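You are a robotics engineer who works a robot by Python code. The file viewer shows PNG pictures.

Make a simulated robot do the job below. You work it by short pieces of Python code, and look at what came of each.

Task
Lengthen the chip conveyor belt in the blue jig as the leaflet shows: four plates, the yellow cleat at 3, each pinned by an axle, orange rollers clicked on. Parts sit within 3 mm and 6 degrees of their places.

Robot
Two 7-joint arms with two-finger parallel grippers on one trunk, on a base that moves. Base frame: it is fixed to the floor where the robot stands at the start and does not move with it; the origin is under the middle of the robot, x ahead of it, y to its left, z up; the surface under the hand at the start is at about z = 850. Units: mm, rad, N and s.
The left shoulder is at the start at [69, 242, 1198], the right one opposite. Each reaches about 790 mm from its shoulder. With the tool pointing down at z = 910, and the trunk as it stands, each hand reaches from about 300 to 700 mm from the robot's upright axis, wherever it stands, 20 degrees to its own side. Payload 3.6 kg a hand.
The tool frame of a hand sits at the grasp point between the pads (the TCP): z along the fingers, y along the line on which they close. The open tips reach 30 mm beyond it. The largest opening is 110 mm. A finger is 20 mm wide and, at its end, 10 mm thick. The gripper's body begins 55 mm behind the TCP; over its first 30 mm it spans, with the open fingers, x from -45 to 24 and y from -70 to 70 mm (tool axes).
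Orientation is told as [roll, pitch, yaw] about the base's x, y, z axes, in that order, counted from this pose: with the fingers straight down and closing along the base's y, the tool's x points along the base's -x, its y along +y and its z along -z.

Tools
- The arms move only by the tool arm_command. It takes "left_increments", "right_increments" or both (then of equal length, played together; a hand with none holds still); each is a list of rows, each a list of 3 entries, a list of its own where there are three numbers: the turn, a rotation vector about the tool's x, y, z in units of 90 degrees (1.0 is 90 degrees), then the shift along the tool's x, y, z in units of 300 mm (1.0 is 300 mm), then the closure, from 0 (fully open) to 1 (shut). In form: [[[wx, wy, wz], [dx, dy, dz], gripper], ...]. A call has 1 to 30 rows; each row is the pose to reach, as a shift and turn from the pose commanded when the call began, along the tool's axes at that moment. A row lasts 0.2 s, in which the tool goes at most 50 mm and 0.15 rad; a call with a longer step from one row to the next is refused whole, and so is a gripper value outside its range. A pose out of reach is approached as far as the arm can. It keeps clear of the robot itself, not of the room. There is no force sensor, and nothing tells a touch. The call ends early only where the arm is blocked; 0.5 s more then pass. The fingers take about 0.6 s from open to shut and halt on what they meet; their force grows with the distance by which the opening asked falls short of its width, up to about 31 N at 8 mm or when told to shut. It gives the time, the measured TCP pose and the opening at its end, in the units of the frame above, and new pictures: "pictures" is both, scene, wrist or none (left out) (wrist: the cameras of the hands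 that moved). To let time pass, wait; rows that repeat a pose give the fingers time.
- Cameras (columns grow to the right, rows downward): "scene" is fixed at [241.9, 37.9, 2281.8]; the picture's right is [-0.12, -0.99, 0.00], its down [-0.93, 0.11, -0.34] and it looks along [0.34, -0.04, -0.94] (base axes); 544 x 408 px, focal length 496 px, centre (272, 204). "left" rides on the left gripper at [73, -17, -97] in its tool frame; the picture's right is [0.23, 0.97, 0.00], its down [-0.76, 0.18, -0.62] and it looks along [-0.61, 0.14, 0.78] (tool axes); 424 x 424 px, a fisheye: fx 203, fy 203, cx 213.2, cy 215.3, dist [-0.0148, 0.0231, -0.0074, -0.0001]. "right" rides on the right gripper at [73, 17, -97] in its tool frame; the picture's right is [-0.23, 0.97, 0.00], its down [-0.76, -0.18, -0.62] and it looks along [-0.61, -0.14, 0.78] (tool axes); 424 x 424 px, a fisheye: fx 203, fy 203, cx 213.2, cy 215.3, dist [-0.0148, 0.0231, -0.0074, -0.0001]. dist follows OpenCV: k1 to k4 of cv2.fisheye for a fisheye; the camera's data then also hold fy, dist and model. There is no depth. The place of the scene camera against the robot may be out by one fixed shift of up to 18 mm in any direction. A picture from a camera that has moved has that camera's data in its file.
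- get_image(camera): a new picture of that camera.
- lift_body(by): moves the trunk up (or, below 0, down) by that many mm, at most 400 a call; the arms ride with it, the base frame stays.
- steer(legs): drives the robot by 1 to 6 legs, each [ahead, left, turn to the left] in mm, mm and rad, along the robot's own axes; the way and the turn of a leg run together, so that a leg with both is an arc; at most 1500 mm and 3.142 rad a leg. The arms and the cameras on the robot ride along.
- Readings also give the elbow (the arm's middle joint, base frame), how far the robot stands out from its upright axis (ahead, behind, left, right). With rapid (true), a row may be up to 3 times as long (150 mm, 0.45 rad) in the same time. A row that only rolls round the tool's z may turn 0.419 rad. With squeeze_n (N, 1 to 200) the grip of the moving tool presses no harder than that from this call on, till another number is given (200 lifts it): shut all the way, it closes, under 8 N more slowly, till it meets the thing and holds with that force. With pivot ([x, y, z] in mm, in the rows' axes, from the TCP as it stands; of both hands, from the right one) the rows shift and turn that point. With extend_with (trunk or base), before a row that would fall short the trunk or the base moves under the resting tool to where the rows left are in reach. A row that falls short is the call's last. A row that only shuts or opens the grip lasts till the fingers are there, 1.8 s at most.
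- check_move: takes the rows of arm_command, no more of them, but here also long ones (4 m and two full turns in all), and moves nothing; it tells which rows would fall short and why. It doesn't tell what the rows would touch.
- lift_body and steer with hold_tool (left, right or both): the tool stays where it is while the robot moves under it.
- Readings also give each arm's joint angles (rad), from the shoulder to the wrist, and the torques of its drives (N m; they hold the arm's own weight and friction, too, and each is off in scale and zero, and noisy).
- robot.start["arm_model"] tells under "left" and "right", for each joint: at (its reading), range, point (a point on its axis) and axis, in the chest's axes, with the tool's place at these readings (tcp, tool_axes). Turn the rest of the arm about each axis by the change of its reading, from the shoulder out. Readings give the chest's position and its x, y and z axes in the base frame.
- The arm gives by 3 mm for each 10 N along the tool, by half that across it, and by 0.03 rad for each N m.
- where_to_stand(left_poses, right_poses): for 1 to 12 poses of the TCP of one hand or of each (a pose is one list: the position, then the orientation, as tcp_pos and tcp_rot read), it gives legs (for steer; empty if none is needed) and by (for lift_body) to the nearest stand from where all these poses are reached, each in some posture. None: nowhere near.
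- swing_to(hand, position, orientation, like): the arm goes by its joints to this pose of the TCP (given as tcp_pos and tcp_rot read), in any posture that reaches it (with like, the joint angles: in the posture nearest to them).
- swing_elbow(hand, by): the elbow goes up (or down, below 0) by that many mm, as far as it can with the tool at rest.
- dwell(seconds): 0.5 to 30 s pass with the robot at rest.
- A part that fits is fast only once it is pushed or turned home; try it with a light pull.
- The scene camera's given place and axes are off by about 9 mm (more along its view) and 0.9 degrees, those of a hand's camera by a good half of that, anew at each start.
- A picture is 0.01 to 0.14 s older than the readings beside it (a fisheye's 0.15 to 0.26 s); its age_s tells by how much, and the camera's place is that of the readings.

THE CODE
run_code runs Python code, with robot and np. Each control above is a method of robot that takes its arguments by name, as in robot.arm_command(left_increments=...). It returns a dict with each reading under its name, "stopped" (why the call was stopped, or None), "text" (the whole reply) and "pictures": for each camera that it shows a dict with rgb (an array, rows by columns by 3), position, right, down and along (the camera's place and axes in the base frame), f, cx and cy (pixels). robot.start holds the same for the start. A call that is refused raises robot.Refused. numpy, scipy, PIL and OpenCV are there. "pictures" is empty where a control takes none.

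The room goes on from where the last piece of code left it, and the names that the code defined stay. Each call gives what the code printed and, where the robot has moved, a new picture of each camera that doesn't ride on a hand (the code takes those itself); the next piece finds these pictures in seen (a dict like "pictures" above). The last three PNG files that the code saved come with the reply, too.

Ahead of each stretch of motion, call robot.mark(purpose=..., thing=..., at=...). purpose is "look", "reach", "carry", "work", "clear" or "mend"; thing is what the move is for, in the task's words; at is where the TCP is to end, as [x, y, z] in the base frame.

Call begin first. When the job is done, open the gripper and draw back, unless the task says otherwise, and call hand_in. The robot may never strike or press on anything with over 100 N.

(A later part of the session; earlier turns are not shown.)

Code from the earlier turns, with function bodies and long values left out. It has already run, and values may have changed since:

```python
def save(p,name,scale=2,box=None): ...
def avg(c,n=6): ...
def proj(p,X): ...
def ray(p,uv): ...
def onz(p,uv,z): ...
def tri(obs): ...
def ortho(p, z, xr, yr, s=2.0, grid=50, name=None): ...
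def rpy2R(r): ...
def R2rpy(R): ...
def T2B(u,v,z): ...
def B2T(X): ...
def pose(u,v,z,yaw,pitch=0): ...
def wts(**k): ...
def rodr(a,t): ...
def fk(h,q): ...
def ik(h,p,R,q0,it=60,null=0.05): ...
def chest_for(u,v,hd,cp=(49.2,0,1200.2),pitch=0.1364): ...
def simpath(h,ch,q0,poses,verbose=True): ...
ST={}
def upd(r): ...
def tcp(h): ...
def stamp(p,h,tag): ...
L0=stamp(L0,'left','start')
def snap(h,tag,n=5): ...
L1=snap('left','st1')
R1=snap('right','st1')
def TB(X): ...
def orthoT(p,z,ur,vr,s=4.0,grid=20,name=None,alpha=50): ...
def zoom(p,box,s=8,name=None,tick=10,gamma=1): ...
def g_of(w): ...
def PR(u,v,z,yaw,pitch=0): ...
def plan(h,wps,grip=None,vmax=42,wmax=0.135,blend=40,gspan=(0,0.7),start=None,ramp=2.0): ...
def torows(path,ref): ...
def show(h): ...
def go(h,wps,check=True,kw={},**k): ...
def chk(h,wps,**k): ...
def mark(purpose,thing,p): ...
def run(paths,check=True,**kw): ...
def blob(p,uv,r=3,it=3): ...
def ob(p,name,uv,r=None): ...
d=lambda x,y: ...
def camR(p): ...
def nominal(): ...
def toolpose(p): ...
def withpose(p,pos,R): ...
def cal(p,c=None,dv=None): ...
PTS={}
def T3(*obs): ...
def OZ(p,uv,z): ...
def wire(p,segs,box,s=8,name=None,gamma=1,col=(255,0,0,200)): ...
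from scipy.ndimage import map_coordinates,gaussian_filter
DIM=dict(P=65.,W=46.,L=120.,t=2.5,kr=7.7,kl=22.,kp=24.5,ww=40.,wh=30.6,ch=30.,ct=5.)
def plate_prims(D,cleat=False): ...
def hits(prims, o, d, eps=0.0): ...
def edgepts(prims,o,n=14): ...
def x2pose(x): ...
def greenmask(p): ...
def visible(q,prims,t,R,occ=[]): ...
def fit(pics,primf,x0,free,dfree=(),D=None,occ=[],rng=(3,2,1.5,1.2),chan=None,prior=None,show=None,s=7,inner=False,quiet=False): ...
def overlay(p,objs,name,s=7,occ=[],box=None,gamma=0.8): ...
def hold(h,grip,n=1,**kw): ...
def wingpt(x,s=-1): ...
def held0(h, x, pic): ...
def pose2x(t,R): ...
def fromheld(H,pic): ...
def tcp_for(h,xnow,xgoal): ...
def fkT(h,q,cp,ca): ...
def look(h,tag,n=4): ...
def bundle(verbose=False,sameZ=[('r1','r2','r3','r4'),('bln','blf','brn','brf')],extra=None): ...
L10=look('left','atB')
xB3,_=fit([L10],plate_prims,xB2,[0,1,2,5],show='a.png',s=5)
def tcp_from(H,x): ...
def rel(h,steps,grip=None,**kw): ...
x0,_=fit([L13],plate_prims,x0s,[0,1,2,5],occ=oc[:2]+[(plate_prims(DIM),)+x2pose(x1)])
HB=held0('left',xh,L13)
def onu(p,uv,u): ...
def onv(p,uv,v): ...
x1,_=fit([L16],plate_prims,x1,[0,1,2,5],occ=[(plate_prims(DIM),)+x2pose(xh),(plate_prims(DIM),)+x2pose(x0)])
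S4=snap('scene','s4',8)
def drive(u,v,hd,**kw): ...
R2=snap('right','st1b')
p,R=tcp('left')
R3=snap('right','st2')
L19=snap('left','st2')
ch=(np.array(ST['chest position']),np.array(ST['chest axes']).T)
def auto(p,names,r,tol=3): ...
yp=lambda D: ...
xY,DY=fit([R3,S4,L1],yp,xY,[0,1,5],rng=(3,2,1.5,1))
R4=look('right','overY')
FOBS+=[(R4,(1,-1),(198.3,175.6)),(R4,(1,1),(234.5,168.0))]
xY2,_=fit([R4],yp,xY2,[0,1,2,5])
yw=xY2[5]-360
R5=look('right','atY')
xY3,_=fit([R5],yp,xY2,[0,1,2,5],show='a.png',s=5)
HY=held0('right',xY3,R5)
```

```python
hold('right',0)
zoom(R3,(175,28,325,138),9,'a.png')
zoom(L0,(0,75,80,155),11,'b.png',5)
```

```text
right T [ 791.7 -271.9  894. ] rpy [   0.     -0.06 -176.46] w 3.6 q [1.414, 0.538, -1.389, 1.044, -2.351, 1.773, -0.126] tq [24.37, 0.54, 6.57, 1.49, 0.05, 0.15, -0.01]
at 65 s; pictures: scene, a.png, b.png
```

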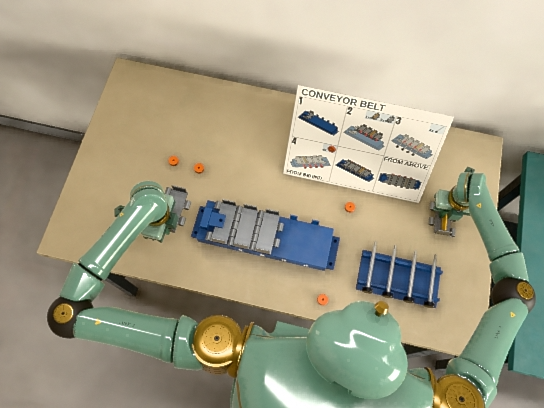

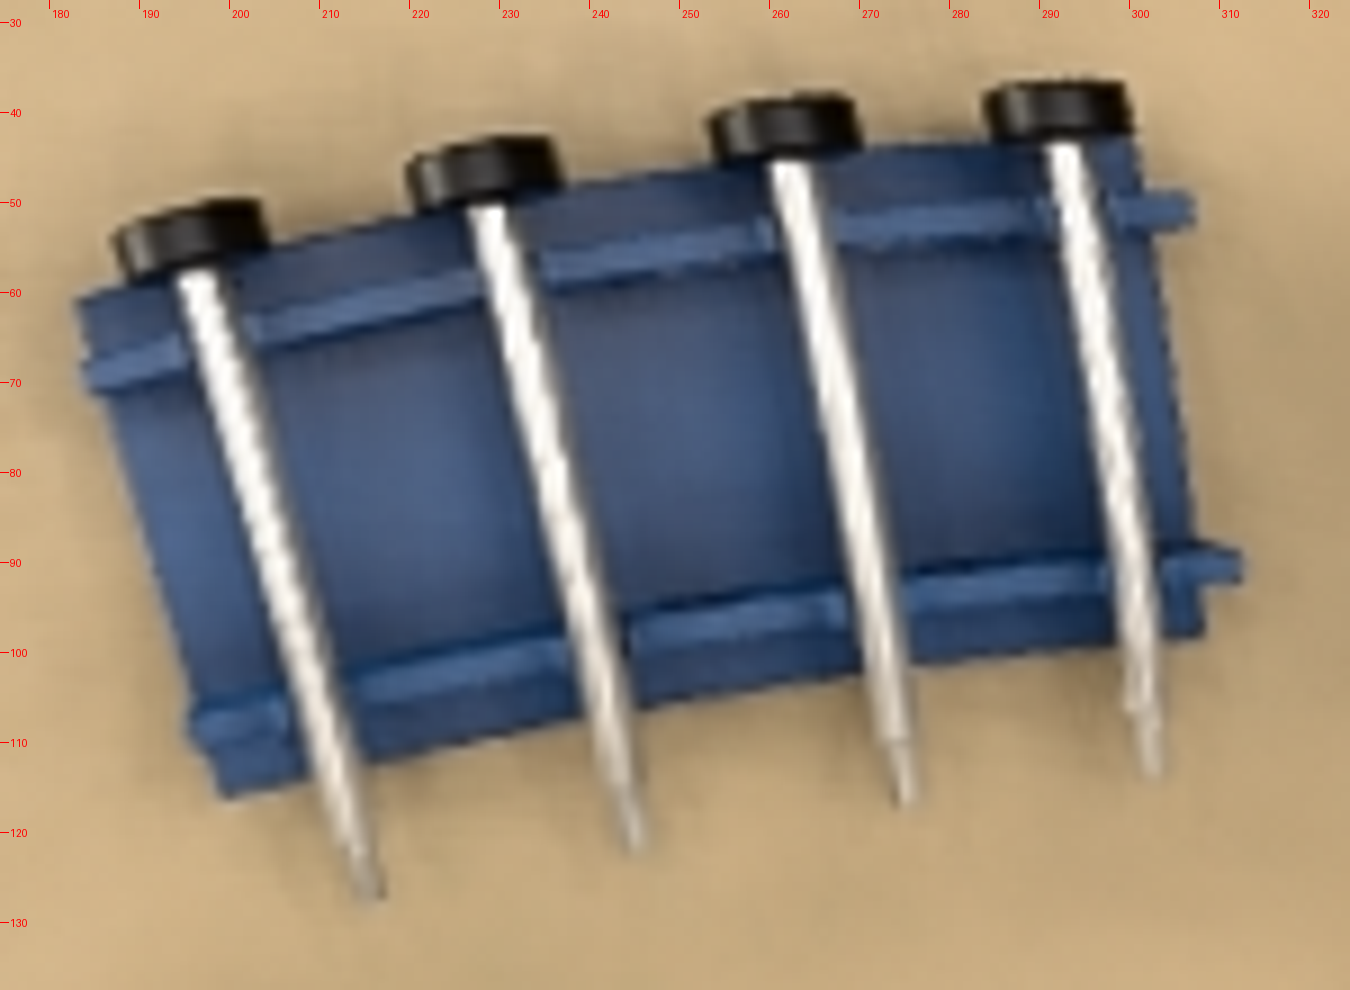

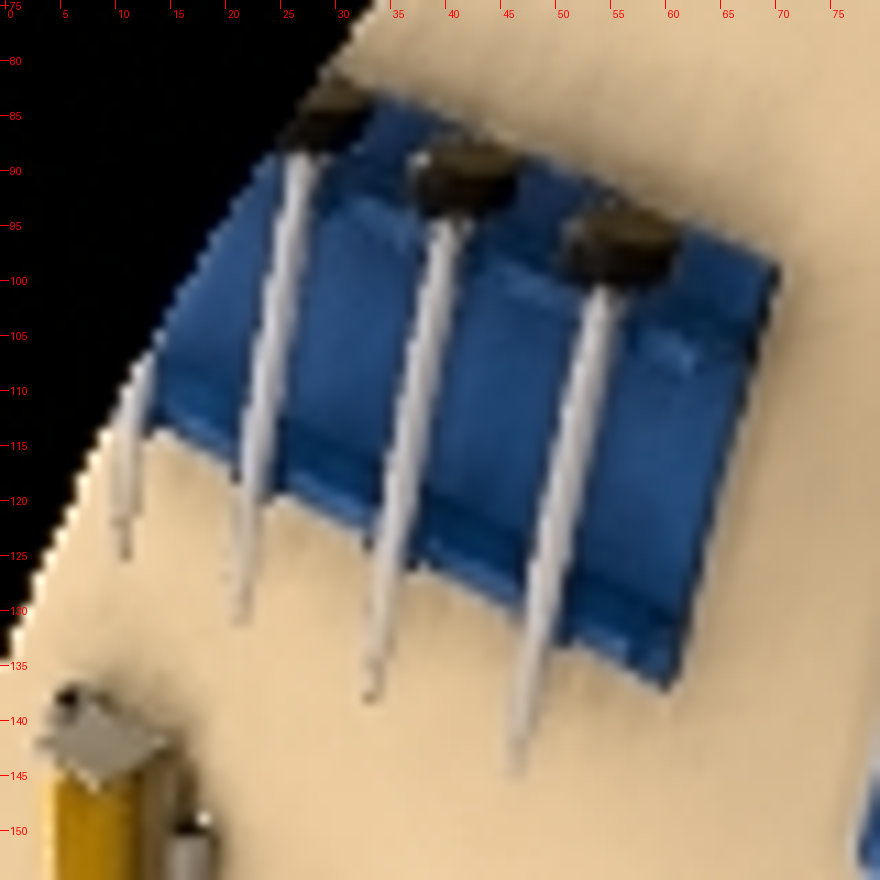

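```python
hd=[T3((R3,a),(R1,b),(L0,c)) for a,b,c in [((292.3,39.8),(213.3,107.5),(56,97)),((261.8,41.8),(188.3,124),(42,91)),((228.3,46.6),(164.7,141),(29,85.3))]]
tp=[T3((R3,a),(R1,b),(L0,c)) for a,b,c in [((302.7,114.2),(251.5,166.5),(46.2,145)),((275.5,117.2),(228.7,179.7),(33,138.5)),((245.3,122.4),(205,192),(21,131.3))]]
print(OZ(R3,(195.8,54),hd[0][2]),OZ(R3,(216,127.8),hd[0][2]))
qR=[1.85,-0.26,-1.82,1.28,-1.83,1.6,-2.14]
for st in [(100,130,0),(90,100,10),(80,170,0)]:
    print(st);ch=chest_for(*st)
    simpath('right',ch,qR,[pose(602,156,938,0),pose(505,-90,900,0),pose(505,-275,900,0),pose(385,316,920,0),pose(535,316,920,0),pose(385,124,920,0),pose(535,124,920,0)])
    simpath('left',ch,ST['left_joint angles'],[pose(544,92,935,-90),pose(544,75,960,-90)])
```

```text
[512.9 -86.4 880.3] [[-0.1, 0.4], [0.6, -0.2], [-0.2, -0.4]]
[ 513.8 -142.9  879.4] [[0.2, 0.7], [0.5, -0.4], [-0.3, -0.6]]
[ 514.5 -202.   878. ] [[0.5, 1.0], [0.2, -0.5], [-0.3, -0.6]]
[659.5 -85.9 878.6] [[-0.2, -0.4], [0.5, 0.5], [0.0, -0.2]]
[ 660.2 -142.6  879.9] [[0.2, 0.3], [0.2, 0.2], [0.0, -0.4]]
[ 660.4 -202.8  878.1] [[-0.3, -0.2], [0.6, 0.3], [-0.0, -0.3]]
[ 513.37765705 -259.64540405  880.34098484] [ 659.41634257 -258.8178606   880.34098484]
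(100, 130, 0)
[602. 156. 938.] [0. 0. 0.] q [ 1.77  0.03 -1.9   1.29 -1.86  1.51 -2.36] err 0.0/0.0 marg 0.23 elbow [ 481.  -95. 1208.]
[505. -90. 900.] [0. 0. 0.] q [ 1.77  0.87 -2.03  2.08 -2.14  1.42 -2.31] err 0.0/0.0 marg 0.43 elbow [ 391. -332. 1199.]
[ 505. -275.  900.] [0. 0. 0.] q [ 1.7   1.34 -1.92  1.93 -2.13  1.47 -2.95] err 0.0/0.0 marg 0.05 elbow [ 268. -409. 1187.]
[385. 316. 920.] [0. 0. 0.] q [ 1.68 -0.39 -1.83  1.46 -2.03  1.57 -1.73] err 16.3/16.3 marg 0.01 elbow [ 446.   33. 1182.]
[535. 316. 920.] [0. 0. 0.] q [ 1.62 -0.39 -1.82  0.87 -1.98  1.63 -2.31] err 39.1/39.1 marg 0.01 elbow [ 444.   34. 1167.]
[385. 124. 920.] [0. 0. 0.] q [ 1.79  0.14 -1.96  2.17 -2.13  1.44 -1.51] err 0.0/0.0 marg 0.13 elbow [ 481. -129. 1214.]
[535. 124. 920.] [0. 0. 0.] q [ 1.79  0.18 -1.95  1.68 -1.93  1.42 -2.07] err 0.0/0.0 marg 0.48 elbow [ 480. -141. 1214.]
[544.  92. 935.] [  0.   0. -90.] q [ 1.55  0.1  -1.61  1.53  1.99 -1.83  0.44] err 0.0/0.0 marg 0.25 elbow [ 478.  373. 1147.]
[544.  75. 960.] [  0.   0. -90.] q [ 1.6   0.05 -1.59  1.49  2.06 -1.87  0.47] err 0.0/0.0 marg 0.45 elbow [ 479.  357. 1162.]
(90, 100, 10)
[602. 156. 938.] [0. 0. 0.] q [ 1.78  0.2  -1.91  1.4  -1.88  1.5  -2.24] err 0.0/0.0 marg 0.25 elbow [ 512. -106. 1211.]
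[505. -90. 900.] [0. 0. 0.] q [ 1.72  1.05 -1.99  2.19 -2.23  1.48 -2.21] err 0.0/0.0 marg 0.32 elbow [ 420. -348. 1189.]
[ 505. -275.  900.] [0. 0. 0.] q [ 1.46  1.57 -1.7   2.07 -2.18  1.48 -2.86] err 0.0/0.0 marg 0.14 elbow [ 280. -429. 1187.]
[385. 316. 920.] [0. 0. 0.] q [ 1.7  -0.32 -1.85  1.45 -1.99  1.54 -1.65] err 0.0/0.0 marg 0.08 elbow [ 460.   47. 1188.]
[535. 316. 920.] [0. 0. 0.] q [ 1.66 -0.31 -1.85  0.94 -1.92  1.58 -2.2 ] err 0.0/0.0 marg 0.09 elbow [ 462.   44. 1176.]
[385. 124. 920.] [0. 0. 0.] q [ 1.79  0.22 -1.96  2.21 -2.15  1.45 -1.39] err 0.0/0.0 marg 0.25 elbow [ 512. -115. 1213.]
[535. 124. 920.] [0. 0. 0.] q [ 1.79  0.32 -1.95  1.76 -1.97  1.43 -1.96] err 0.0/0.0 marg 0.40 elbow [ 512. -146. 1212.]
[544.  92. 935.] [  0.   0. -90.] q [ 1.53 -0.06 -1.59  1.35  1.98 -1.85  0.26] err 0.0/0.0 marg 0.23 elbow [ 424.  355. 1142.]
[544.  75. 960.] [  0.   0. -90.] q [ 1.57 -0.11 -1.56  1.31  2.04 -1.9   0.29] err 0.0/0.0 marg 0.29 elbow [ 426.  339. 1157.]
(80, 170, 0)
[602. 156. 938.] [0. 0. 0.] q [ 1.78  0.13 -1.92  1.31 -1.85  1.51 -2.44] err 0.0/0.0 marg 0.26 elbow [ 461.  -83. 1210.]
[505. -90. 900.] [0. 0. 0.] q [ 1.77  0.95 -2.02  2.   -2.11  1.42 -2.48] err 0.0/0.0 marg 0.51 elbow [ 351. -310. 1198.]
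[ 505. -275.  900.] [0. 0. 0.] q [ 1.78  1.32 -2.    1.78 -2.04  1.44 -2.99] err 10.4/10.4 marg 0.01 elbow [ 251. -368. 1193.]
[385. 316. 920.] [0. 0. 0.] q [ 1.72 -0.29 -1.86  1.59 -2.    1.52 -1.71] err 0.0/0.0 marg 0.06 elbow [ 440.   44. 1193.]
[535. 316. 920.] [0. 0. 0.] q [ 1.67 -0.32 -1.86  1.   -1.91  1.57 -2.29] err 0.0/0.0 marg 0.08 elbow [ 435.   53. 1179.]
[385. 124. 920.] [0. 0. 0.] q [ 1.81  0.29 -1.99  2.22 -2.14  1.43 -1.61] err 0.0/0.0 marg 0.25 elbow [ 455. -136. 1218.]
[535. 124. 920.] [0. 0. 0.] q [ 1.8   0.29 -1.96  1.69 -1.93  1.42 -2.17] err 0.0/0.0 marg 0.45 elbow [ 455. -134. 1214.]
[544.  92. 935.] [  0.   0. -90.] q [ 1.53 -0.05 -1.57  1.3   1.98 -1.85  0.37] err 0.0/0.0 marg 0.26 elbow [ 453.  366. 1142.]
[544.  75. 960.] [  0.   0. -90.] q [ 1.57 -0.11 -1.54  1.24  2.04 -1.91  0.39] err 0.0/0.0 marg 0.29 elbow [ 453.  350. 1155.]
at 65 s; pictures: none, as the robot has not moved
```

```python
HY=(HY[0]*[1,0,1],np.array([[-1.,0,0],[0,1,0],[0,0,-1]]))
mark('carry','yellow cleat plate to place 3',T2B(602,156,940))
p,R=tcp('right')
go('right',[(p+[0,0,60],R),PR(735,-265,1005,-100),PR(692,-251,1010,-12.5)],blend=22)
r=drive(90,135,12)
go('right',[PR(601,130,1000,0),PR(601,136,965,0)],blend=20)
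R6=look('right','hover3')
xh=fromheld(HY,R6);print(xh)
save(R6,'r.png',2.5)
```

```text
t 70.2 rows 25 chest [221.9, -82.4, 1197.8]
right T [ 692.3 -251.6 1009.6] rpy [  0.     0.11 -12.87] w 3.6 q [1.845, 0.819, -1.745, 1.714, -2.047, 1.792, -2.602] tq [22.42, -0.09, 9.51, -1.3, 0.08, 0.1, -0.1]
t 72.5 stopped None base [ 93. 138.] 11.8
left T [ 317.4  674.1 1018.6] rpy [ -0.23   0.23 -77.96] w 3.1 q [1.529, 1.724, -1.367, 2.084, 2.232, -1.934, -0.579] tq [5.8, 2.84, 7.27, -0.29, 0.05, -0.02, -0.02]
right T [ 641.9    0.4 1008.8] rpy [ 0.06  0.11 -0.44] w 3.6 q [1.845, 0.819, -1.745, 1.714, -2.047, 1.792, -2.601] tq [21.87, -0.65, 9.87, -0.95, 0.0, 0.02, -0.06]
t 74.2 rows 6 chest [185.5, 89.4, 1198.4]
right T [600.1 136.7 965.1] rpy [-0.23  0.06  0.02] w 3.6 q [1.724, 0.471, -1.716, 1.658, -2.096, 1.724, -2.276] tq [23.53, -0.31, 9.55, -0.53, -0.11, -0.03, 0.01]
[600.22873904 135.73902734 926.4521684   -0.23920124   0.06469009  -0.00755605]
at 75 s; pictures: scene, r.png
```

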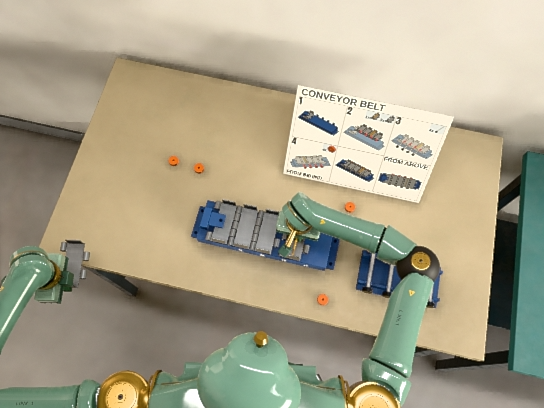

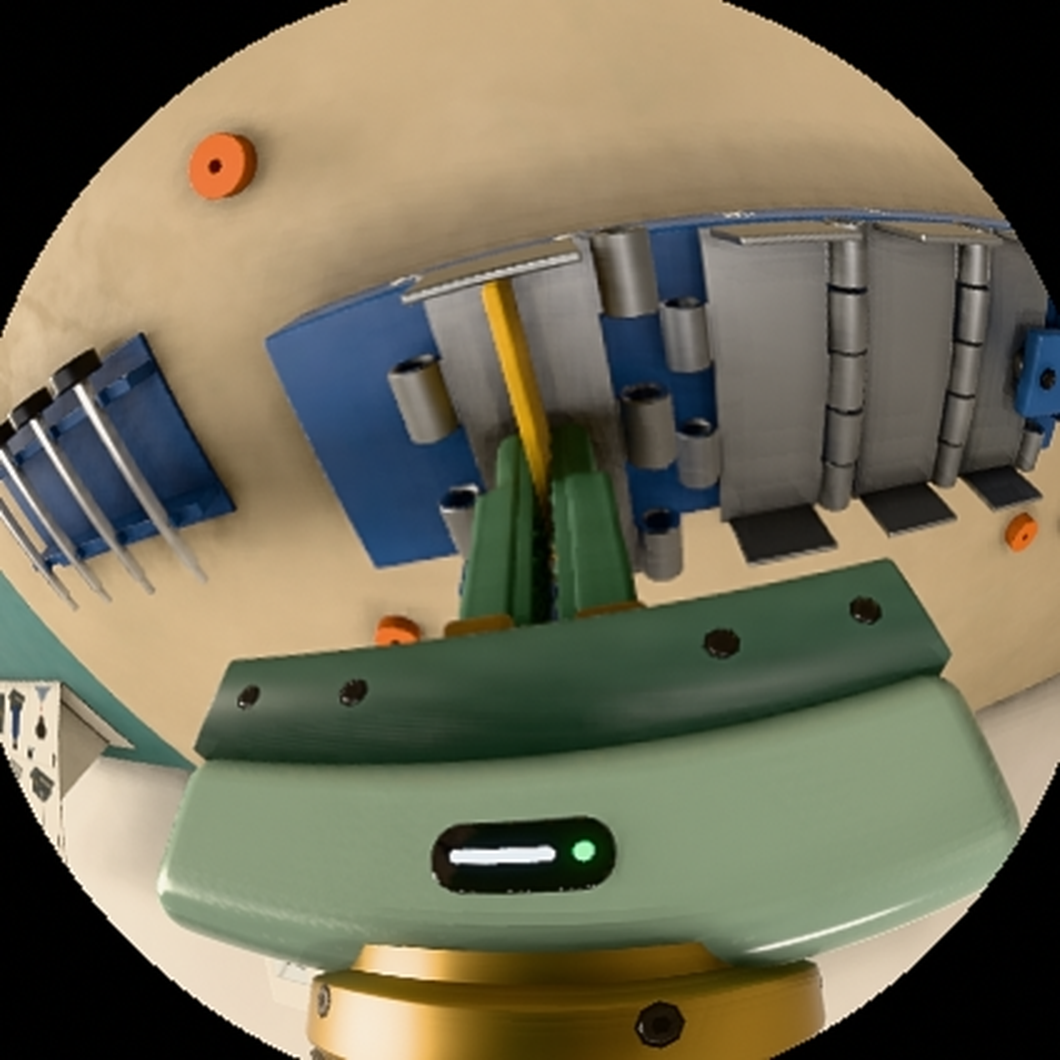

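```python
auto(R6,['r4','cb'],4);auto(R6,['r2'],2);bundle()
DIM['ch']=35.
pp=lambda x,c=False:(plate_prims(DIM,c),)+x2pose(x)
xh=fromheld(HY,R6)
x2=np.array([603,220,900.5,0,0,0.2])
xh,_=fit([R6],yp,xh,[0,1,2,3,4,5],prior=[.7,.5,.7,.7,.7,.7],rng=(4,3,2,1.5,1.2));HY=held0('right',xh,R6);print(HY[0])
x2,_=fit([R6],plate_prims,x2,[0,1,2,5],occ=[pp(xh,True),pp(x1)],rng=(4,3,2,1.5,1.2))
x1,_=fit([R6],plate_prims,x1,[0,1,2,5],occ=[pp(x2),pp(x0)],rng=(4,3,2,1.5,1.2))
overlay(R6,[pp(xh,True),pp(x2),pp(x1)],'a.png',s=5,box=(145,75,400,245))
```

```text
hover3 r4 [-0.09  1.75]
hover3 r2 [0.02 0.92]
left [ 0.38 -2.56  2.7  -5.48  0.23 -4.52] [0.33 0.3  0.35 1.52 1.63 1.57]
right [ 0.28 -6.09 -4.05  2.23 -2.66 -0.96] [0.37 0.29 0.36 1.25 1.79 1.2 ]
scene [  0.79  -4.67 -24.08  -2.     2.66   5.32] [7.15 7.14 4.01 4.78 5.28 1.87]
hw 9.64 cost 34.1 243
overA left [-1.7 -0.2  0.1 -0.1  0.3 -0.8]
st1 right [ 1.9  1.2 -0.   0.2 -0.2 -1.8]
atA left [-1.   0.5  0.4  0.2  0.5  0.1]
hover1 left [ 0.7 -0.8  3.5  0.4 -0.5 -0.6]
{'blf': [636.9, 429.5, 855.7], 'bln': [567.2, 429.3, 855.7], 'brf': [638.7, 25.5, 855.7], 'brn': [569.0, 25.2, 855.7], 'cb': [602.1, 356.6, 919.6], 'r1': [773.0, 562.0, 859.7], 'r2': [767.7, 479.0, 859.7], 'r3': [752.6, 2.5, 859.7], 'r4': [463.5, 26.2, 859.7]}
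('overY', 'right', (1, 1), array([-0.80933926,  0.27776986]))
x [599.06 135.65 927.39  -0.84   0.68  -0.1 ] {} n [335] med 0.2
[ 0.3635602  -0.31917983 38.08689414]
x [604.1  220.72 899.88   0.     0.     0.31] {} n [291] med 0.24
x [603.56 284.92 899.83   0.     0.     1.14] {} n [217] med 0.24
at 75 s; pictures: a.png
```

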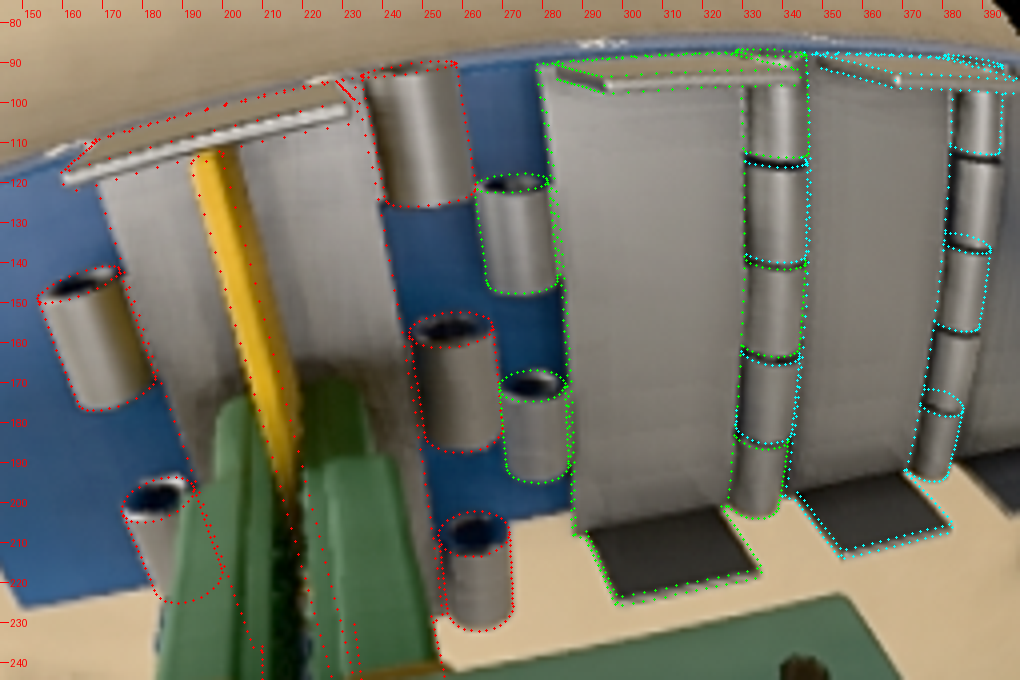

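```python
go('right',[tcp_for('right',xh,[601,137,908,0,0,0.2]),tcp_for('right',xh,[603.7,138.5,902.5,0,0,0.2])],vmax=9,blend=2)
R7=look('right','side3')
xh=fromheld(HY,R7)
xh,_=fit([R7],yp,xh,[0,1,2,3,4,5],prior=[.3,.3,.3,.3,.3,.3]);print(held0('right',xh,R7)[0])
x2,_=fit([R7],plate_prims,x2,[0,1,2,5],occ=[pp(xh,True),pp(x1)],rng=(4,3,2,1.5,1.2))
zoom(R7,(145,70,400,260),4,'a.png',gamma=.8)
```

```text
t 76.1 rows 5 chest [185.7, 89.5, 1198.3]
right T [604.1 138.6 940.7] rpy [ 0.86 -0.69  0.48] w 3.6 q [1.674, 0.469, -1.724, 1.639, -2.122, 1.66, -2.262] tq [22.88, 0.23, 9.86, 0.42, 0.07, -0.05, -0.01]
x [603.75 138.5  902.37   0.26   0.06   0.39] {} n [332] med 0.19
[ 0.32434725 -0.30323564 38.02478503]
x [603.94 221.05 900.46   0.     0.     0.54] {} n [261] med 0.27
at 77 s; pictures: scene, a.png
```

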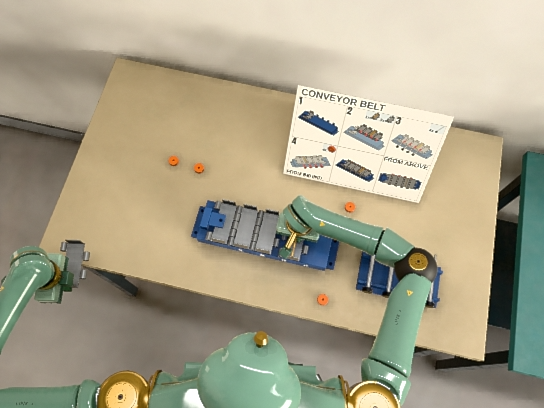

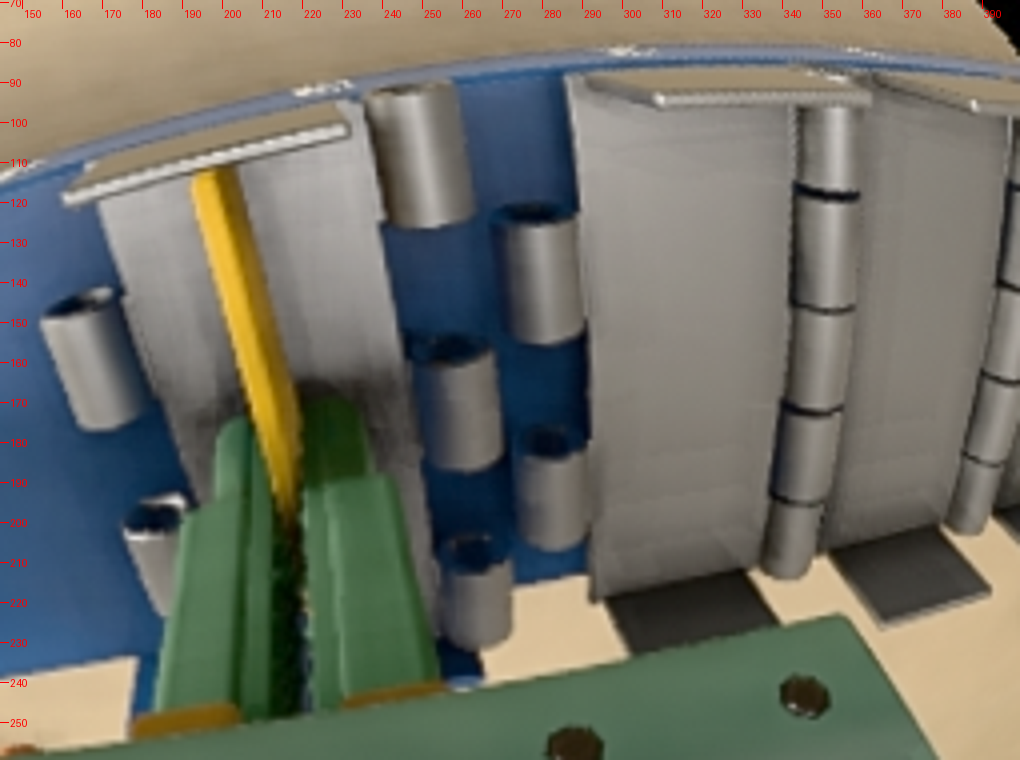

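```python
goal=np.array([603.9,157.05,900.2,0,0,0.45])
go('right',[tcp_for('right',xh,goal+[0,-4,1.5,0,0,0]),tcp_for('right',xh,goal)],vmax=7,blend=1.5)
R8=look('right','set3')
xh=fromheld(HY,R8);print(xh)
x2,_=fit([R8],plate_prims,x2,[0,1,2,5],occ=[pp(xh,True),pp(x1)])
xh,_=fit([R8],yp,xh,[0,1,2,3,4,5],prior=[.3,.3,.3,.3,.3,.3],occ=[pp(x2)]);print(held0('right',xh,R8)[0])
zoom(R8,(145,70,400,260),4,'a.png',gamma=.8)
```

```text
t 77.7 rows 5 chest [183.4, 83.9, 1197.6]
right T [603.5 144.9 941.1] rpy [-0.69 -0.46  0.25] w 3.6 q [1.682, 0.414, -1.738, 1.59, -2.121, 1.686, -2.267] tq [20.35, -9.98, 13.38, 2.43, 0.78, -4.94, 0.3]
[603.87004082 144.6846147  903.59392643  -1.41976298   0.10441167   0.03585492]
x [604.49 223.72 900.46   0.     0.     0.17] {} n [274] med 0.26
x [603.91 144.56 903.62  -1.45   0.37   0.2 ] {} n [325] med 0.2
[ 0.32647621 -0.44619522 38.05886765]
at 78 s; pictures: scene, a.png
```

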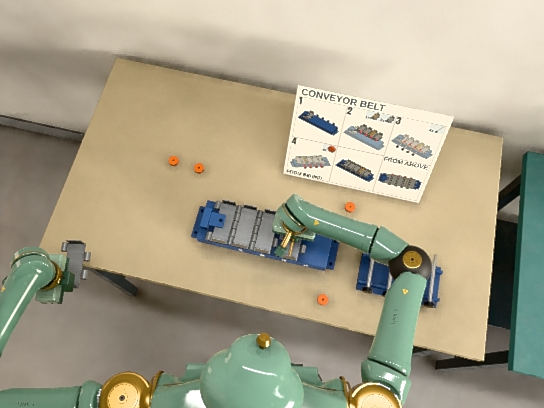

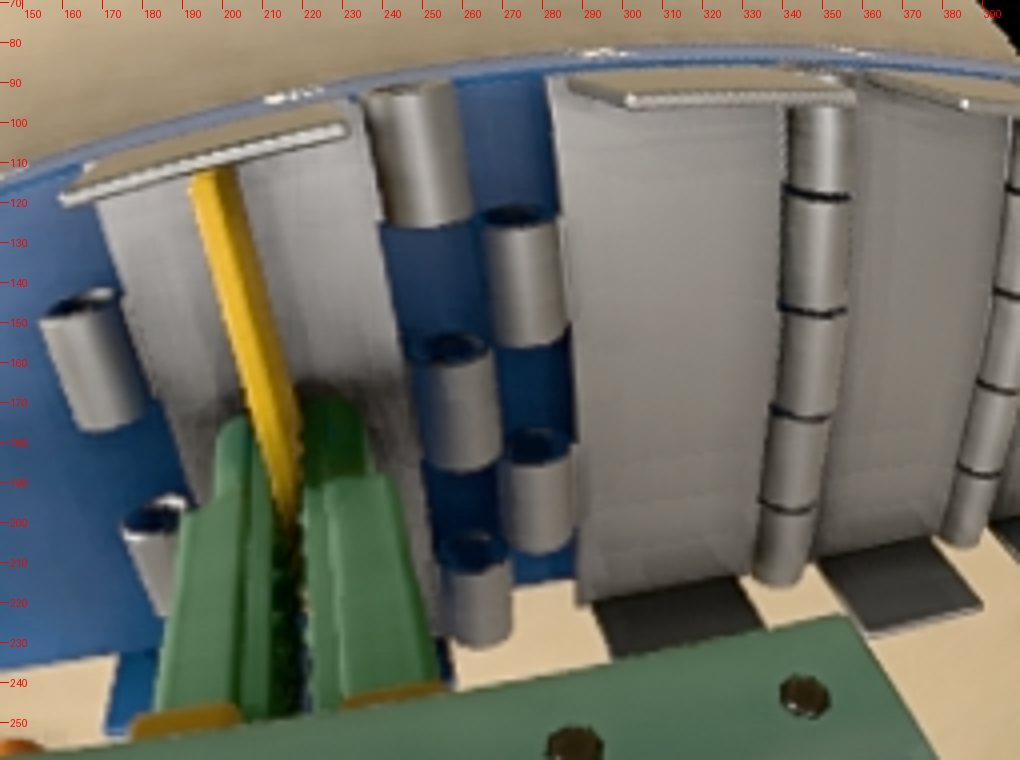

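```python
mark('mend','yellow cleat plate, knuckles butting',T2B(604,141.5,940))
rel('right',[(0,-6,-1),(0,-12,-1.5),(0,-15.5,-1.5)])
R9=look('right','side3b')
xh=fromheld(HY,R9)
xh,_=fit([R9],yp,xh,[0,1,2,3,4,5],prior=[.3,.3,.3,.3,.3,.3]);print(held0('right',xh,R9)[0])
x2,_=fit([R9],plate_prims,x2,[0,1,2,5],occ=[pp(xh,True),pp(x1)],rng=(4,3,2,1.5,1.2))
x1,_=fit([R9],plate_prims,x1,[0,1,2,5],occ=[pp(x2),pp(x0)],rng=(4,3,2,1.5,1.2))
def gam(p,g=0.7):
    q=dict(p);q['rgb']=(255*(p['rgb']/255.)**g).astype(np.uint8);return q
orthoT(gam(cal(R9)),906,(535,675),(150,300),8,10,'a.png',alpha=40)
orthoT(gam(cal(R8)),905,(535,675),(150,230),8,10,'b.png',alpha=40)
```

```text
right T [604.1 143.2 939.8] rpy [ 0.34 -0.74  0.36] w 3.6 q [1.677, 0.454, -1.733, 1.628, -2.124, 1.66, -2.255] tq [24.46, 0.15, 9.67, -0.5, 0.0, 0.02, -0.08]
x [605.1  141.22 901.91  -0.23  -0.16   0.29] {} n [335] med 0.19
[ 0.37808182 -0.31237301 37.99946917]
x [605.16 223.39 900.33   0.     0.     0.22] {} n [242] med 0.25
x [604.78 286.81 900.14   0.     0.    -0.22] {} n [150] med 0.19
at 80 s; pictures: scene, a.png, b.png
```

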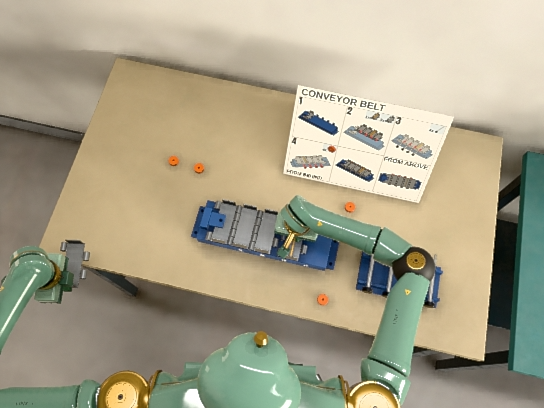

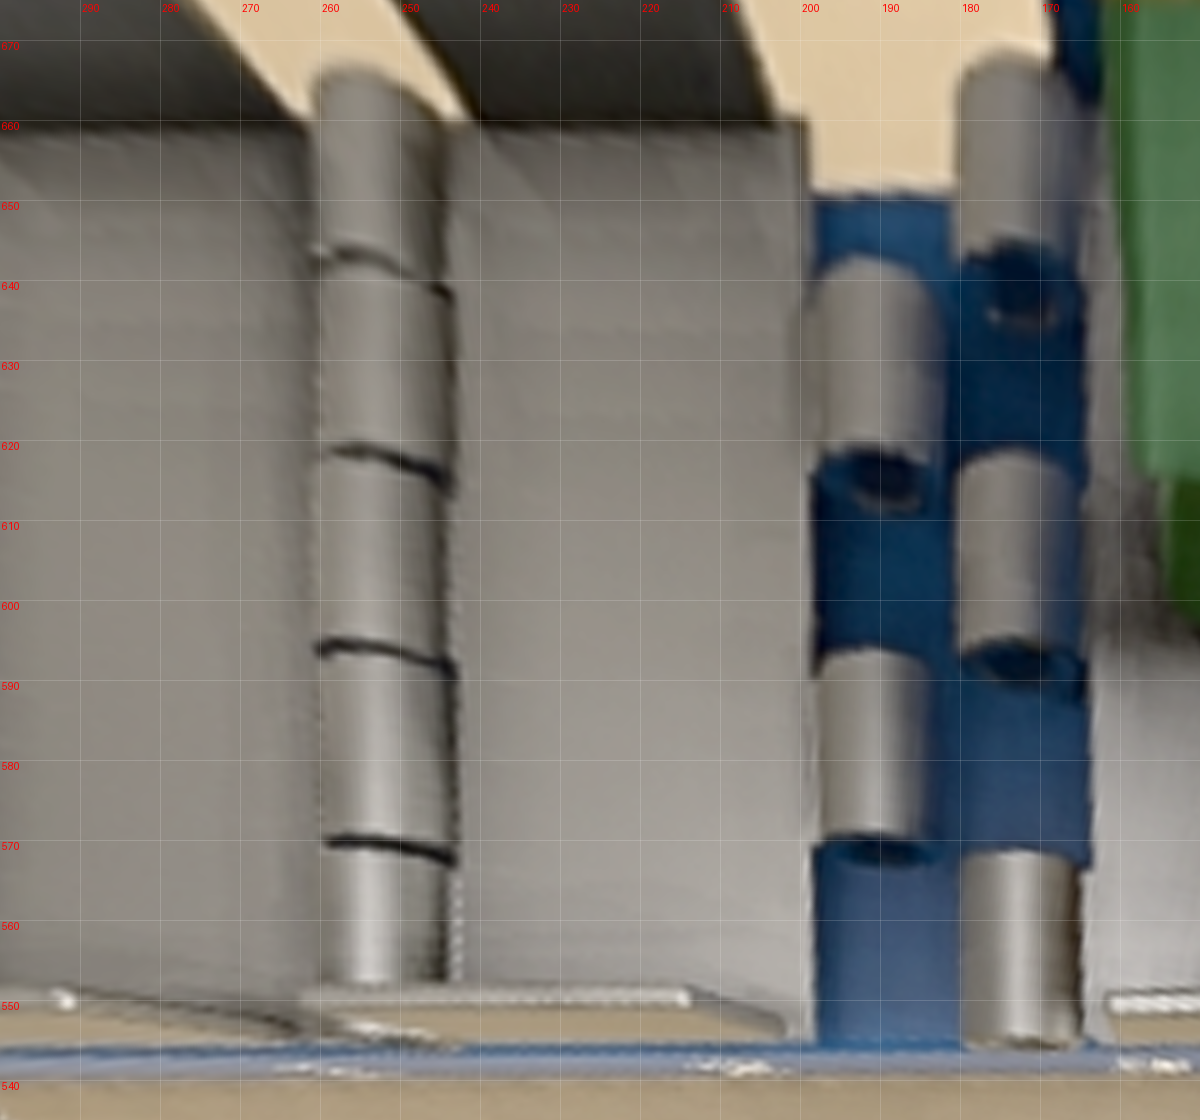

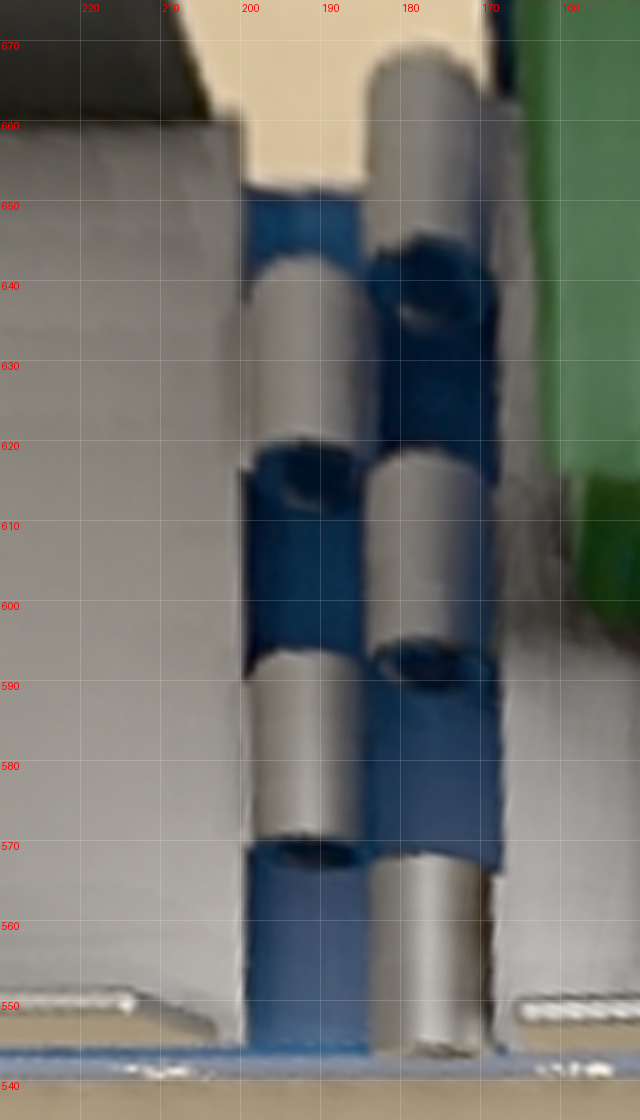

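```python
import matplotlib;matplotlib.use('Agg');import matplotlib.pyplot as plt
```

```text
Traceback (most recent call last):
  File "code51", line 2, in <module>
    import matplotlib;matplotlib.use('Agg');import matplotlib.pyplot as plt
    ^^^^^^^^^^^^^^^^^
ModuleNotFoundError: No module named 'matplotlib'
at 80 s; pictures: none, as the robot has not moved
```

```python
def kprofile(p,x,side,ang=0,half=1.5):
    q=cal(p);t,R=x2pose(x);a=np.arange(-66,66,0.1);im=p['rgb'].astype(float)
    o=R.T@(q['position']-t);th=np.arctan2(o[1]-side*32,o[2])+np.radians(ang);acc=0
    for dth in np.linspace(-half,half,5)/7.85:
        P=np.stack([a,a*0+side*32+7.85*np.sin(th+dth),a*0+7.85*np.cos(th+dth)],1)@R.T+t;uv=proj(q,P)
        acc=acc+map_coordinates(im[...,0],[uv[:,1],uv[:,0]],order=3)/5
    return a,acc
def kedges(p,x,side):
    a,pr=kprofile(p,x,side);g=np.gradient(gaussian_filter(pr,2),a);out=[]
    for i in ((-2,0,2) if side>0 else (-1,1)):
        for s in(-1,1):
            e=i*24.3+s*11.5;m=np.abs(a-e)<2.5;gg=-s*g[m];k=np.argmax(gg);out.append((round(a[m][k],1),int(gg[k])))
    return out
for p,xa,xb in [(R9,xh,x2)]:
    print(kedges(p,xa,1));print(kedges(p,xb,-1));print(kedges(p,xa,-1))
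print(kedges(L10,xB3,1),kedges(L10,xB3,-1));print(kedges(R5,xY3,1),kedges(R5,xY3,-1));print(kedges(R4,xY2,1),kedges(R4,xY2,-1))
a,pr=kprofile(R9,x2,1);print([(round(x,1),int(y)) for x,y in zip(a,pr) if -40<x<-33][::3])
```

```text
[(np.float64(-59.8), 90), (np.float64(-37.3), 119), (np.float64(-11.1), 51), (np.float64(10.8), 38), (np.float64(37.3), 47), (np.float64(62.1), 8)]
[(np.float64(-34.8), 87), (np.float64(-12.5), 78), (np.float64(12.8), 40), (np.float64(35.6), 49)]
[(np.float64(-36.0), 71), (np.float64(-13.3), 60), (np.float64(11.8), 46), (np.float64(38.3), 0)]
[(np.float64(-60.3), 65), (np.float64(-36.2), 47), (np.float64(-11.7), 82), (np.float64(11.7), 21), (np.float64(37.0), 52), (np.float64(58.5), 2)] [(np.float64(-35.8), 4), (np.float64(-13.4), 0), (np.float64(12.8), 38), (np.float64(33.6), 3)]
[(np.float64(-60.1), 92), (np.float64(-37.4), 54), (np.float64(-11.6), 41), (np.float64(10.4), 4), (np.float64(39.3), 0), (np.float64(59.3), 0)] [(np.float64(-35.5), 77), (np.float64(-13.1), 15), (np.float64(11.3), 0), (np.float64(38.3), 6)]
[(np.float64(-60.3), 72), (np.float64(-37.5), 49), (np.float64(-11.7), 70), (np.float64(10.6), 19), (np.float64(37.3), 64), (np.float64(59.4), 7)] [(np.float64(-35.7), 77), (np.float64(-13.5), 42), (np.float64(12.3), 76), (np.float64(34.9), 20)]
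[(np.float64(-39.9), 135), (np.float64(-39.6), 135), (np.float64(-39.3), 134), (np.float64(-39.0), 132), (np.float64(-38.7), 131), (np.float64(-38.4), 133), (np.float64(-38.1), 136), (np.float64(-37.8), 137), (np.float64(-37.5), 131), (np.float64(-37.2), 113), (np.float64(-36.9), 86), (np.float64(-36.6), 54), (np.float64(-36.3), 26), (np.float64(-36.0), 10), (np.float64(-35.7), 9), (np.float64(-35.4), 23), (np.float64(-35.1), 52), (np.float64(-34.8), 90), (np.float64(-34.5), 126), (np.float64(-34.2), 149), (np.float64(-33.9), 158), (np.float64(-33.6), 158), (np.float64(-33.3), 156), (np.float64(-33.0), 154)]
at 80 s; pictures: none, as the robot has not moved
```

```python
print(B2T(R9['tp']),B2T(R9['_tool'][0]))
mark('carry','yellow cleat plate to place 3',T2B(605,160,939))
rel('right',[(-0.9,0,0.3),(-0.9,3,0.5),(-0.9,6,0.5)])
R10=look('right','side3c')
xh=fromheld(HY,R10)
xh,_=fit([R10],yp,xh,[0,1,2,3,4,5],prior=[.3,.3,.3,.3,.3,.3],occ=[pp(x2)]);print(held0('right',xh,R10)[0])
x2,_=fit([R10],plate_prims,x2,[0,1,2,5],occ=[pp(xh,True),pp(x1)],rng=(4,3,2,1.5,1.2))
orthoT(gam(cal(R10)),907,(535,675),(150,270),6,10,'a.png',alpha=40)
```

```text
[605.41591959 142.06412041 939.9       ] [604.974444   141.28967418 939.91164751]
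right T [605.  145.8 939.8] rpy [ 0.23 -0.57  0.3 ] w 3.6 q [1.676, 0.435, -1.733, 1.606, -2.119, 1.662, -2.26] tq [24.69, 0.32, 10.18, -0.51, -0.56, -0.64, -0.01]
x [604.52 145.89 901.76  -0.37   0.05   0.25] {} n [333] med 0.25
[ 0.66740531 -0.28039536 37.78718196]
x [603.92 222.92 900.25   0.     0.     0.43] {} n [273] med 0.27
at 81 s; pictures: scene, a.png
```

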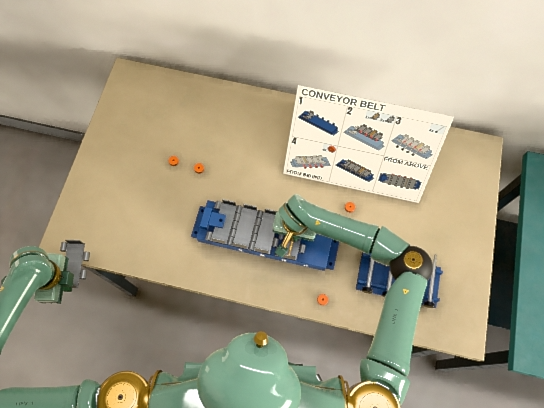

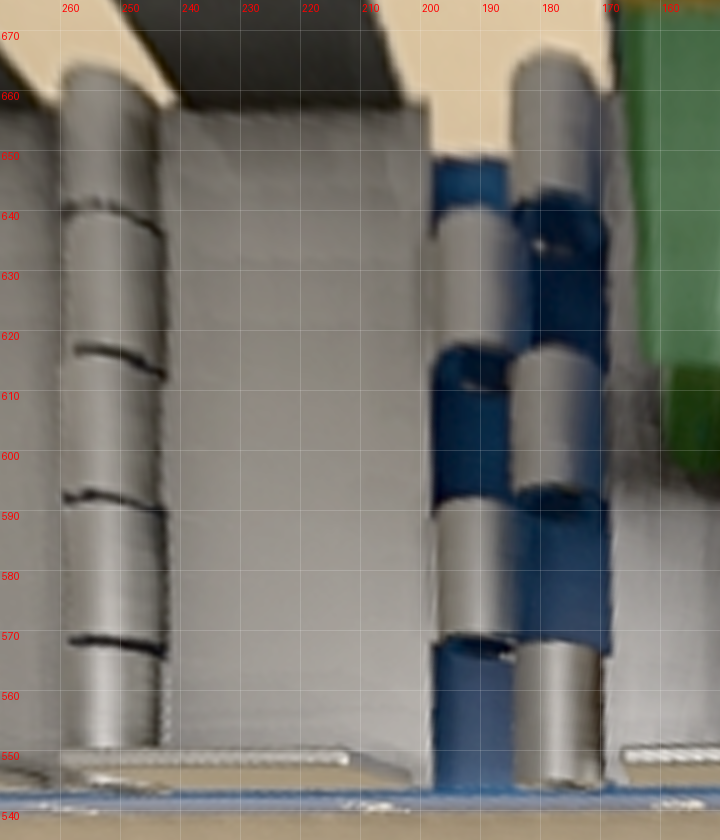

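```python
rel('right',[(0,3,0),(0,8,0.4),(0,12,1),(0,12.7,1.6)])
R11=look('right','set3b')
xh=fromheld(HY,R11);print(xh)
x2,_=fit([R11],plate_prims,x2,[0,1,2,5],occ=[pp(xh,True),pp(x1)])
xh,_=fit([R11],yp,xh,[0,1,2,3,4,5],prior=[.3,.3,.3,.3,.3,.3],occ=[pp(x2)]);print(held0('right',xh,R11)[0])
orthoT(gam(cal(R11)),905,(535,675),(150,370),6,10,'a.png',alpha=40)
```

```text
right T [604.  160.1 939.1] rpy [ 0.29 -0.69  0.36] w 3.6 q [1.674, 0.393, -1.731, 1.573, -2.117, 1.663, -2.255] tq [23.1, -0.45, 9.25, -0.64, -0.22, -0.33, 0.04]
[604.70378697 159.94127705 901.39374884  -0.29936935  -0.04549831   0.25522381]
x [603.79 222.62 901.76   0.     0.     0.22] {} n [254] med 0.21
x [604.29 160.07 902.06  -0.29   0.54   0.24] {} n [309] med 0.3
[ 0.77421231 -0.18529903 37.41454822]
at 83 s; pictures: scene, a.png
```

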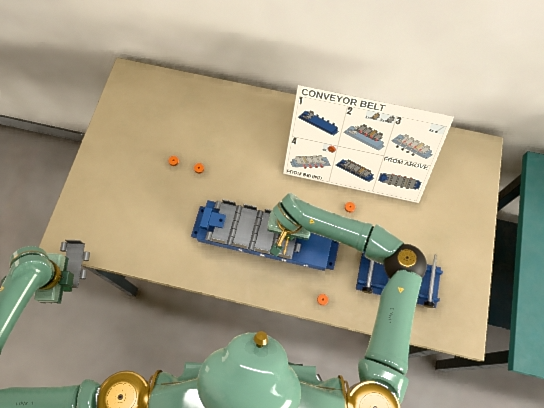

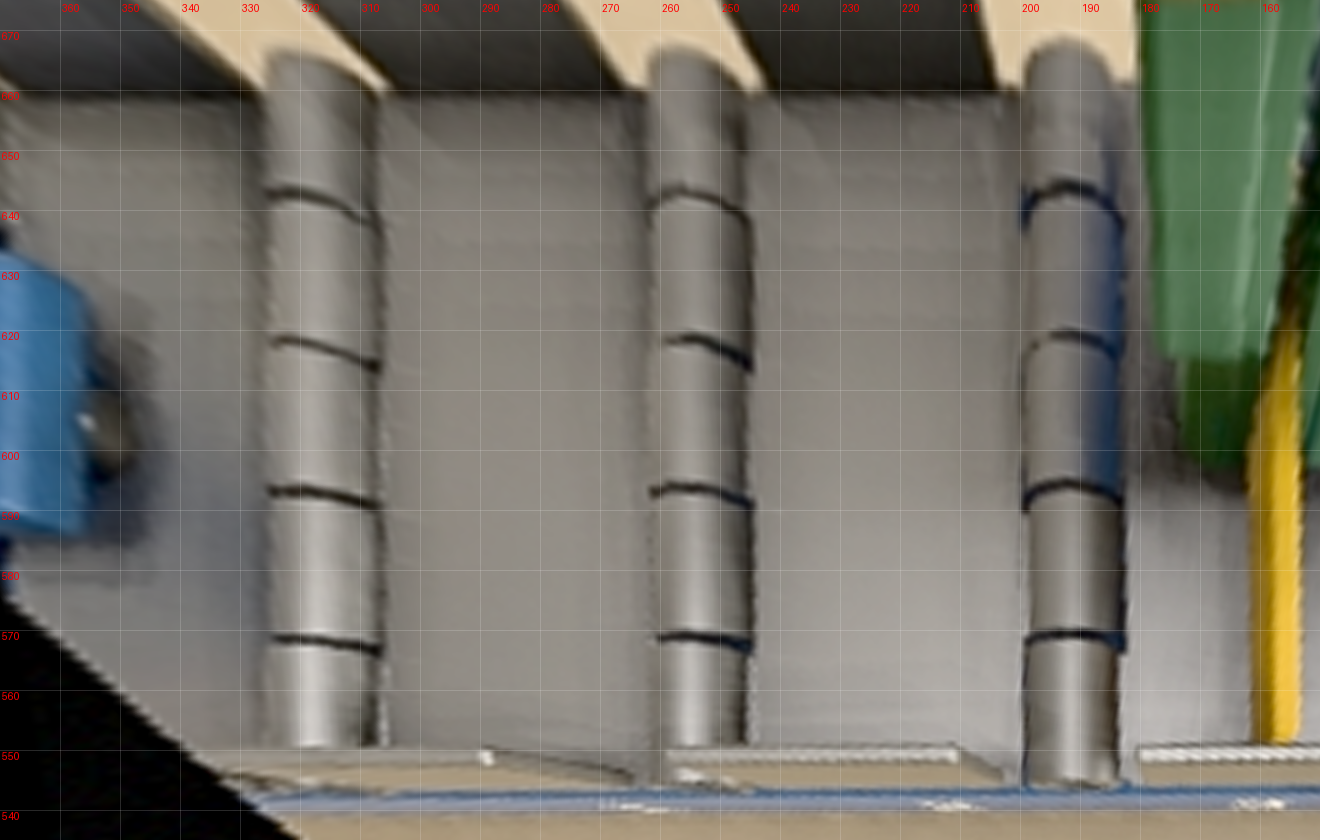

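```python
rel('right',[(0,-1.2,0)])
mark('clear','yellow cleat plate',T2B(604,159,1000))
hold('right',24)
HC=(np.array([-1.0,58.65,35.5]),HB[1])
xh=fromheld(HC,L19);xh,_=fit([L19],plate_prims,xh,[0,1,2,3,4,5],prior=[.5,1,1,1,1,1]);HC=held0('left',xh,L19);print(HC[0])
tg=tcp_from(HC,[601,74,926,0,0,0.2])
mark('carry','last grey plate to place 4',tcp_from(HC,[603.5,94,900.5,0,0,0.2])[0])
p,R=tcp('right')
pr=plan('right',[(p+[0,0,70],R),PR(540,-143,1010,0)],blend=22,grip=50,gspan=(0.4,0.9))
pl=plan('left',[PR(500,330,1030,-90),(tg[0]+[0,0,55],tg[1]),tg],blend=25)
print(len(pr),len(pl))
for a,b in zip(pl,pr+[pr[-1]]*20): print(np.round(B2T(a[0])),np.round(B2T(b[0])))
```

```text
right T [603.8 159.6 939.2] rpy [ 0.29 -0.63  0.25] w 3.6 q [1.674, 0.396, -1.731, 1.576, -2.117, 1.662, -2.253] tq [22.76, 0.85, 8.6, 0.26, -0.07, 0.03, -0.04]
right T [605.6 159.3 937.7] rpy [ 0.29 -0.52  0.25] w 24.0 q [1.67, 0.398, -1.733, 1.574, -2.117, 1.66, -2.253] tq [21.67, 0.7, 8.41, 0.14, -0.11, -0.09, 0.04]
x [579.57 477.4  982.96   0.75   1.    -0.61] {} n [239] med 0.2
[-1.12455262 59.01303892 35.5268244 ]
11 19
[ 322.  667. 1019.] [606. 159. 948.]
[ 336.  639. 1020.] [606. 159. 979.]
[ 355.  603. 1021.] [ 601.  139. 1008.]
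[ 375.  567. 1022.] [ 592.   99. 1008.]
[ 394.  531. 1023.] [ 584.   58. 1008.]
[ 413.  495. 1025.] [ 575.   18. 1009.]
[ 432.  459. 1026.] [ 566.  -22. 1009.]
[ 451.  422. 1027.] [ 557.  -62. 1009.]
[ 470.  386. 1028.] [ 549. -103. 1010.]
[ 489.  350. 1029.] [ 542. -133. 1010.]
[ 503.  312. 1029.] [ 540. -143. 1010.]
[ 510.  271. 1027.] [ 540. -143. 1010.]
[ 516.  231. 1024.] [ 540. -143. 1010.]
[ 523.  191. 1022.] [ 540. -143. 1010.]
[ 529.  150. 1020.] [ 540. -143. 1010.]
[ 536.  110. 1018.] [ 540. -143. 1010.]
[ 541.   76. 1001.] [ 540. -143. 1010.]
[541.  75. 971.] [ 540. -143. 1010.]
[541.  75. 961.] [ 540. -143. 1010.]
at 84 s; pictures: scene
```

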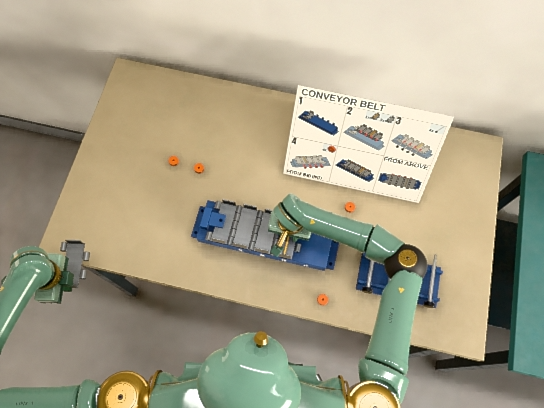

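```python
pr=plan('right',[(p+[0,0,70],R),PR(560,-143,1000,0,-30)],blend=22,grip=44,gspan=(0.4,0.9))
run({'left':pl,'right':pr})
L20=look('left','hover4');R12=snap('right','waitax')
xh=fromheld(HC,L20);print(xh)
xh,_=fit([L20],plate_prims,xh,[0,1,2,3,4,5],prior=[.3,.3,.3,.3,.3,.3]);print(held0('left',xh,L20)[0])
x3=np.array([604,158,900.5,0,0,0.2])
x3,_=fit([L20],yp,x3,[0,1,2,5],occ=[pp(xh),pp(x2)],rng=(4,3,2,1.5,1.2))
overlay(L20,[pp(xh),pp(x3,True)],'a.png',s=5)
save(R12,'r.png',2)
```

```text
t 88.0 rows 19 chest [184.7, 87.0, 1198.4]
left T [541.8  74.6 960.4] rpy [  1.03  -0.4  -89.54] w 3.1 q [1.552, -0.269, -1.536, 1.187, 2.005, -1.913, 0.297] tq [14.88, -1.61, 7.28, 1.26, -0.02, -0.05, -0.06]
right T [ 560.1 -143.7  998.4] rpy [  0.4  -30.25  -0.04] w 44.3 q [1.855, 1.571, -1.854, 2.445, -2.59, 1.484, -2.384] tq [7.65, -1.04, 6.89, 0.61, -0.51, -0.3, -0.04]
[600.62930713  73.63811874 925.4484228    0.13536084  -0.20187109   0.16156049]
x [600.67  73.67 925.47   0.25  -0.23   0.05] {} n [228] med 0.23
[-1.09548326 59.05207132 35.50147037]
x [603.28 159.53 901.87   0.     0.     0.25] {} n [403] med 0.31
at 89 s; pictures: scene, a.png, r.png
```

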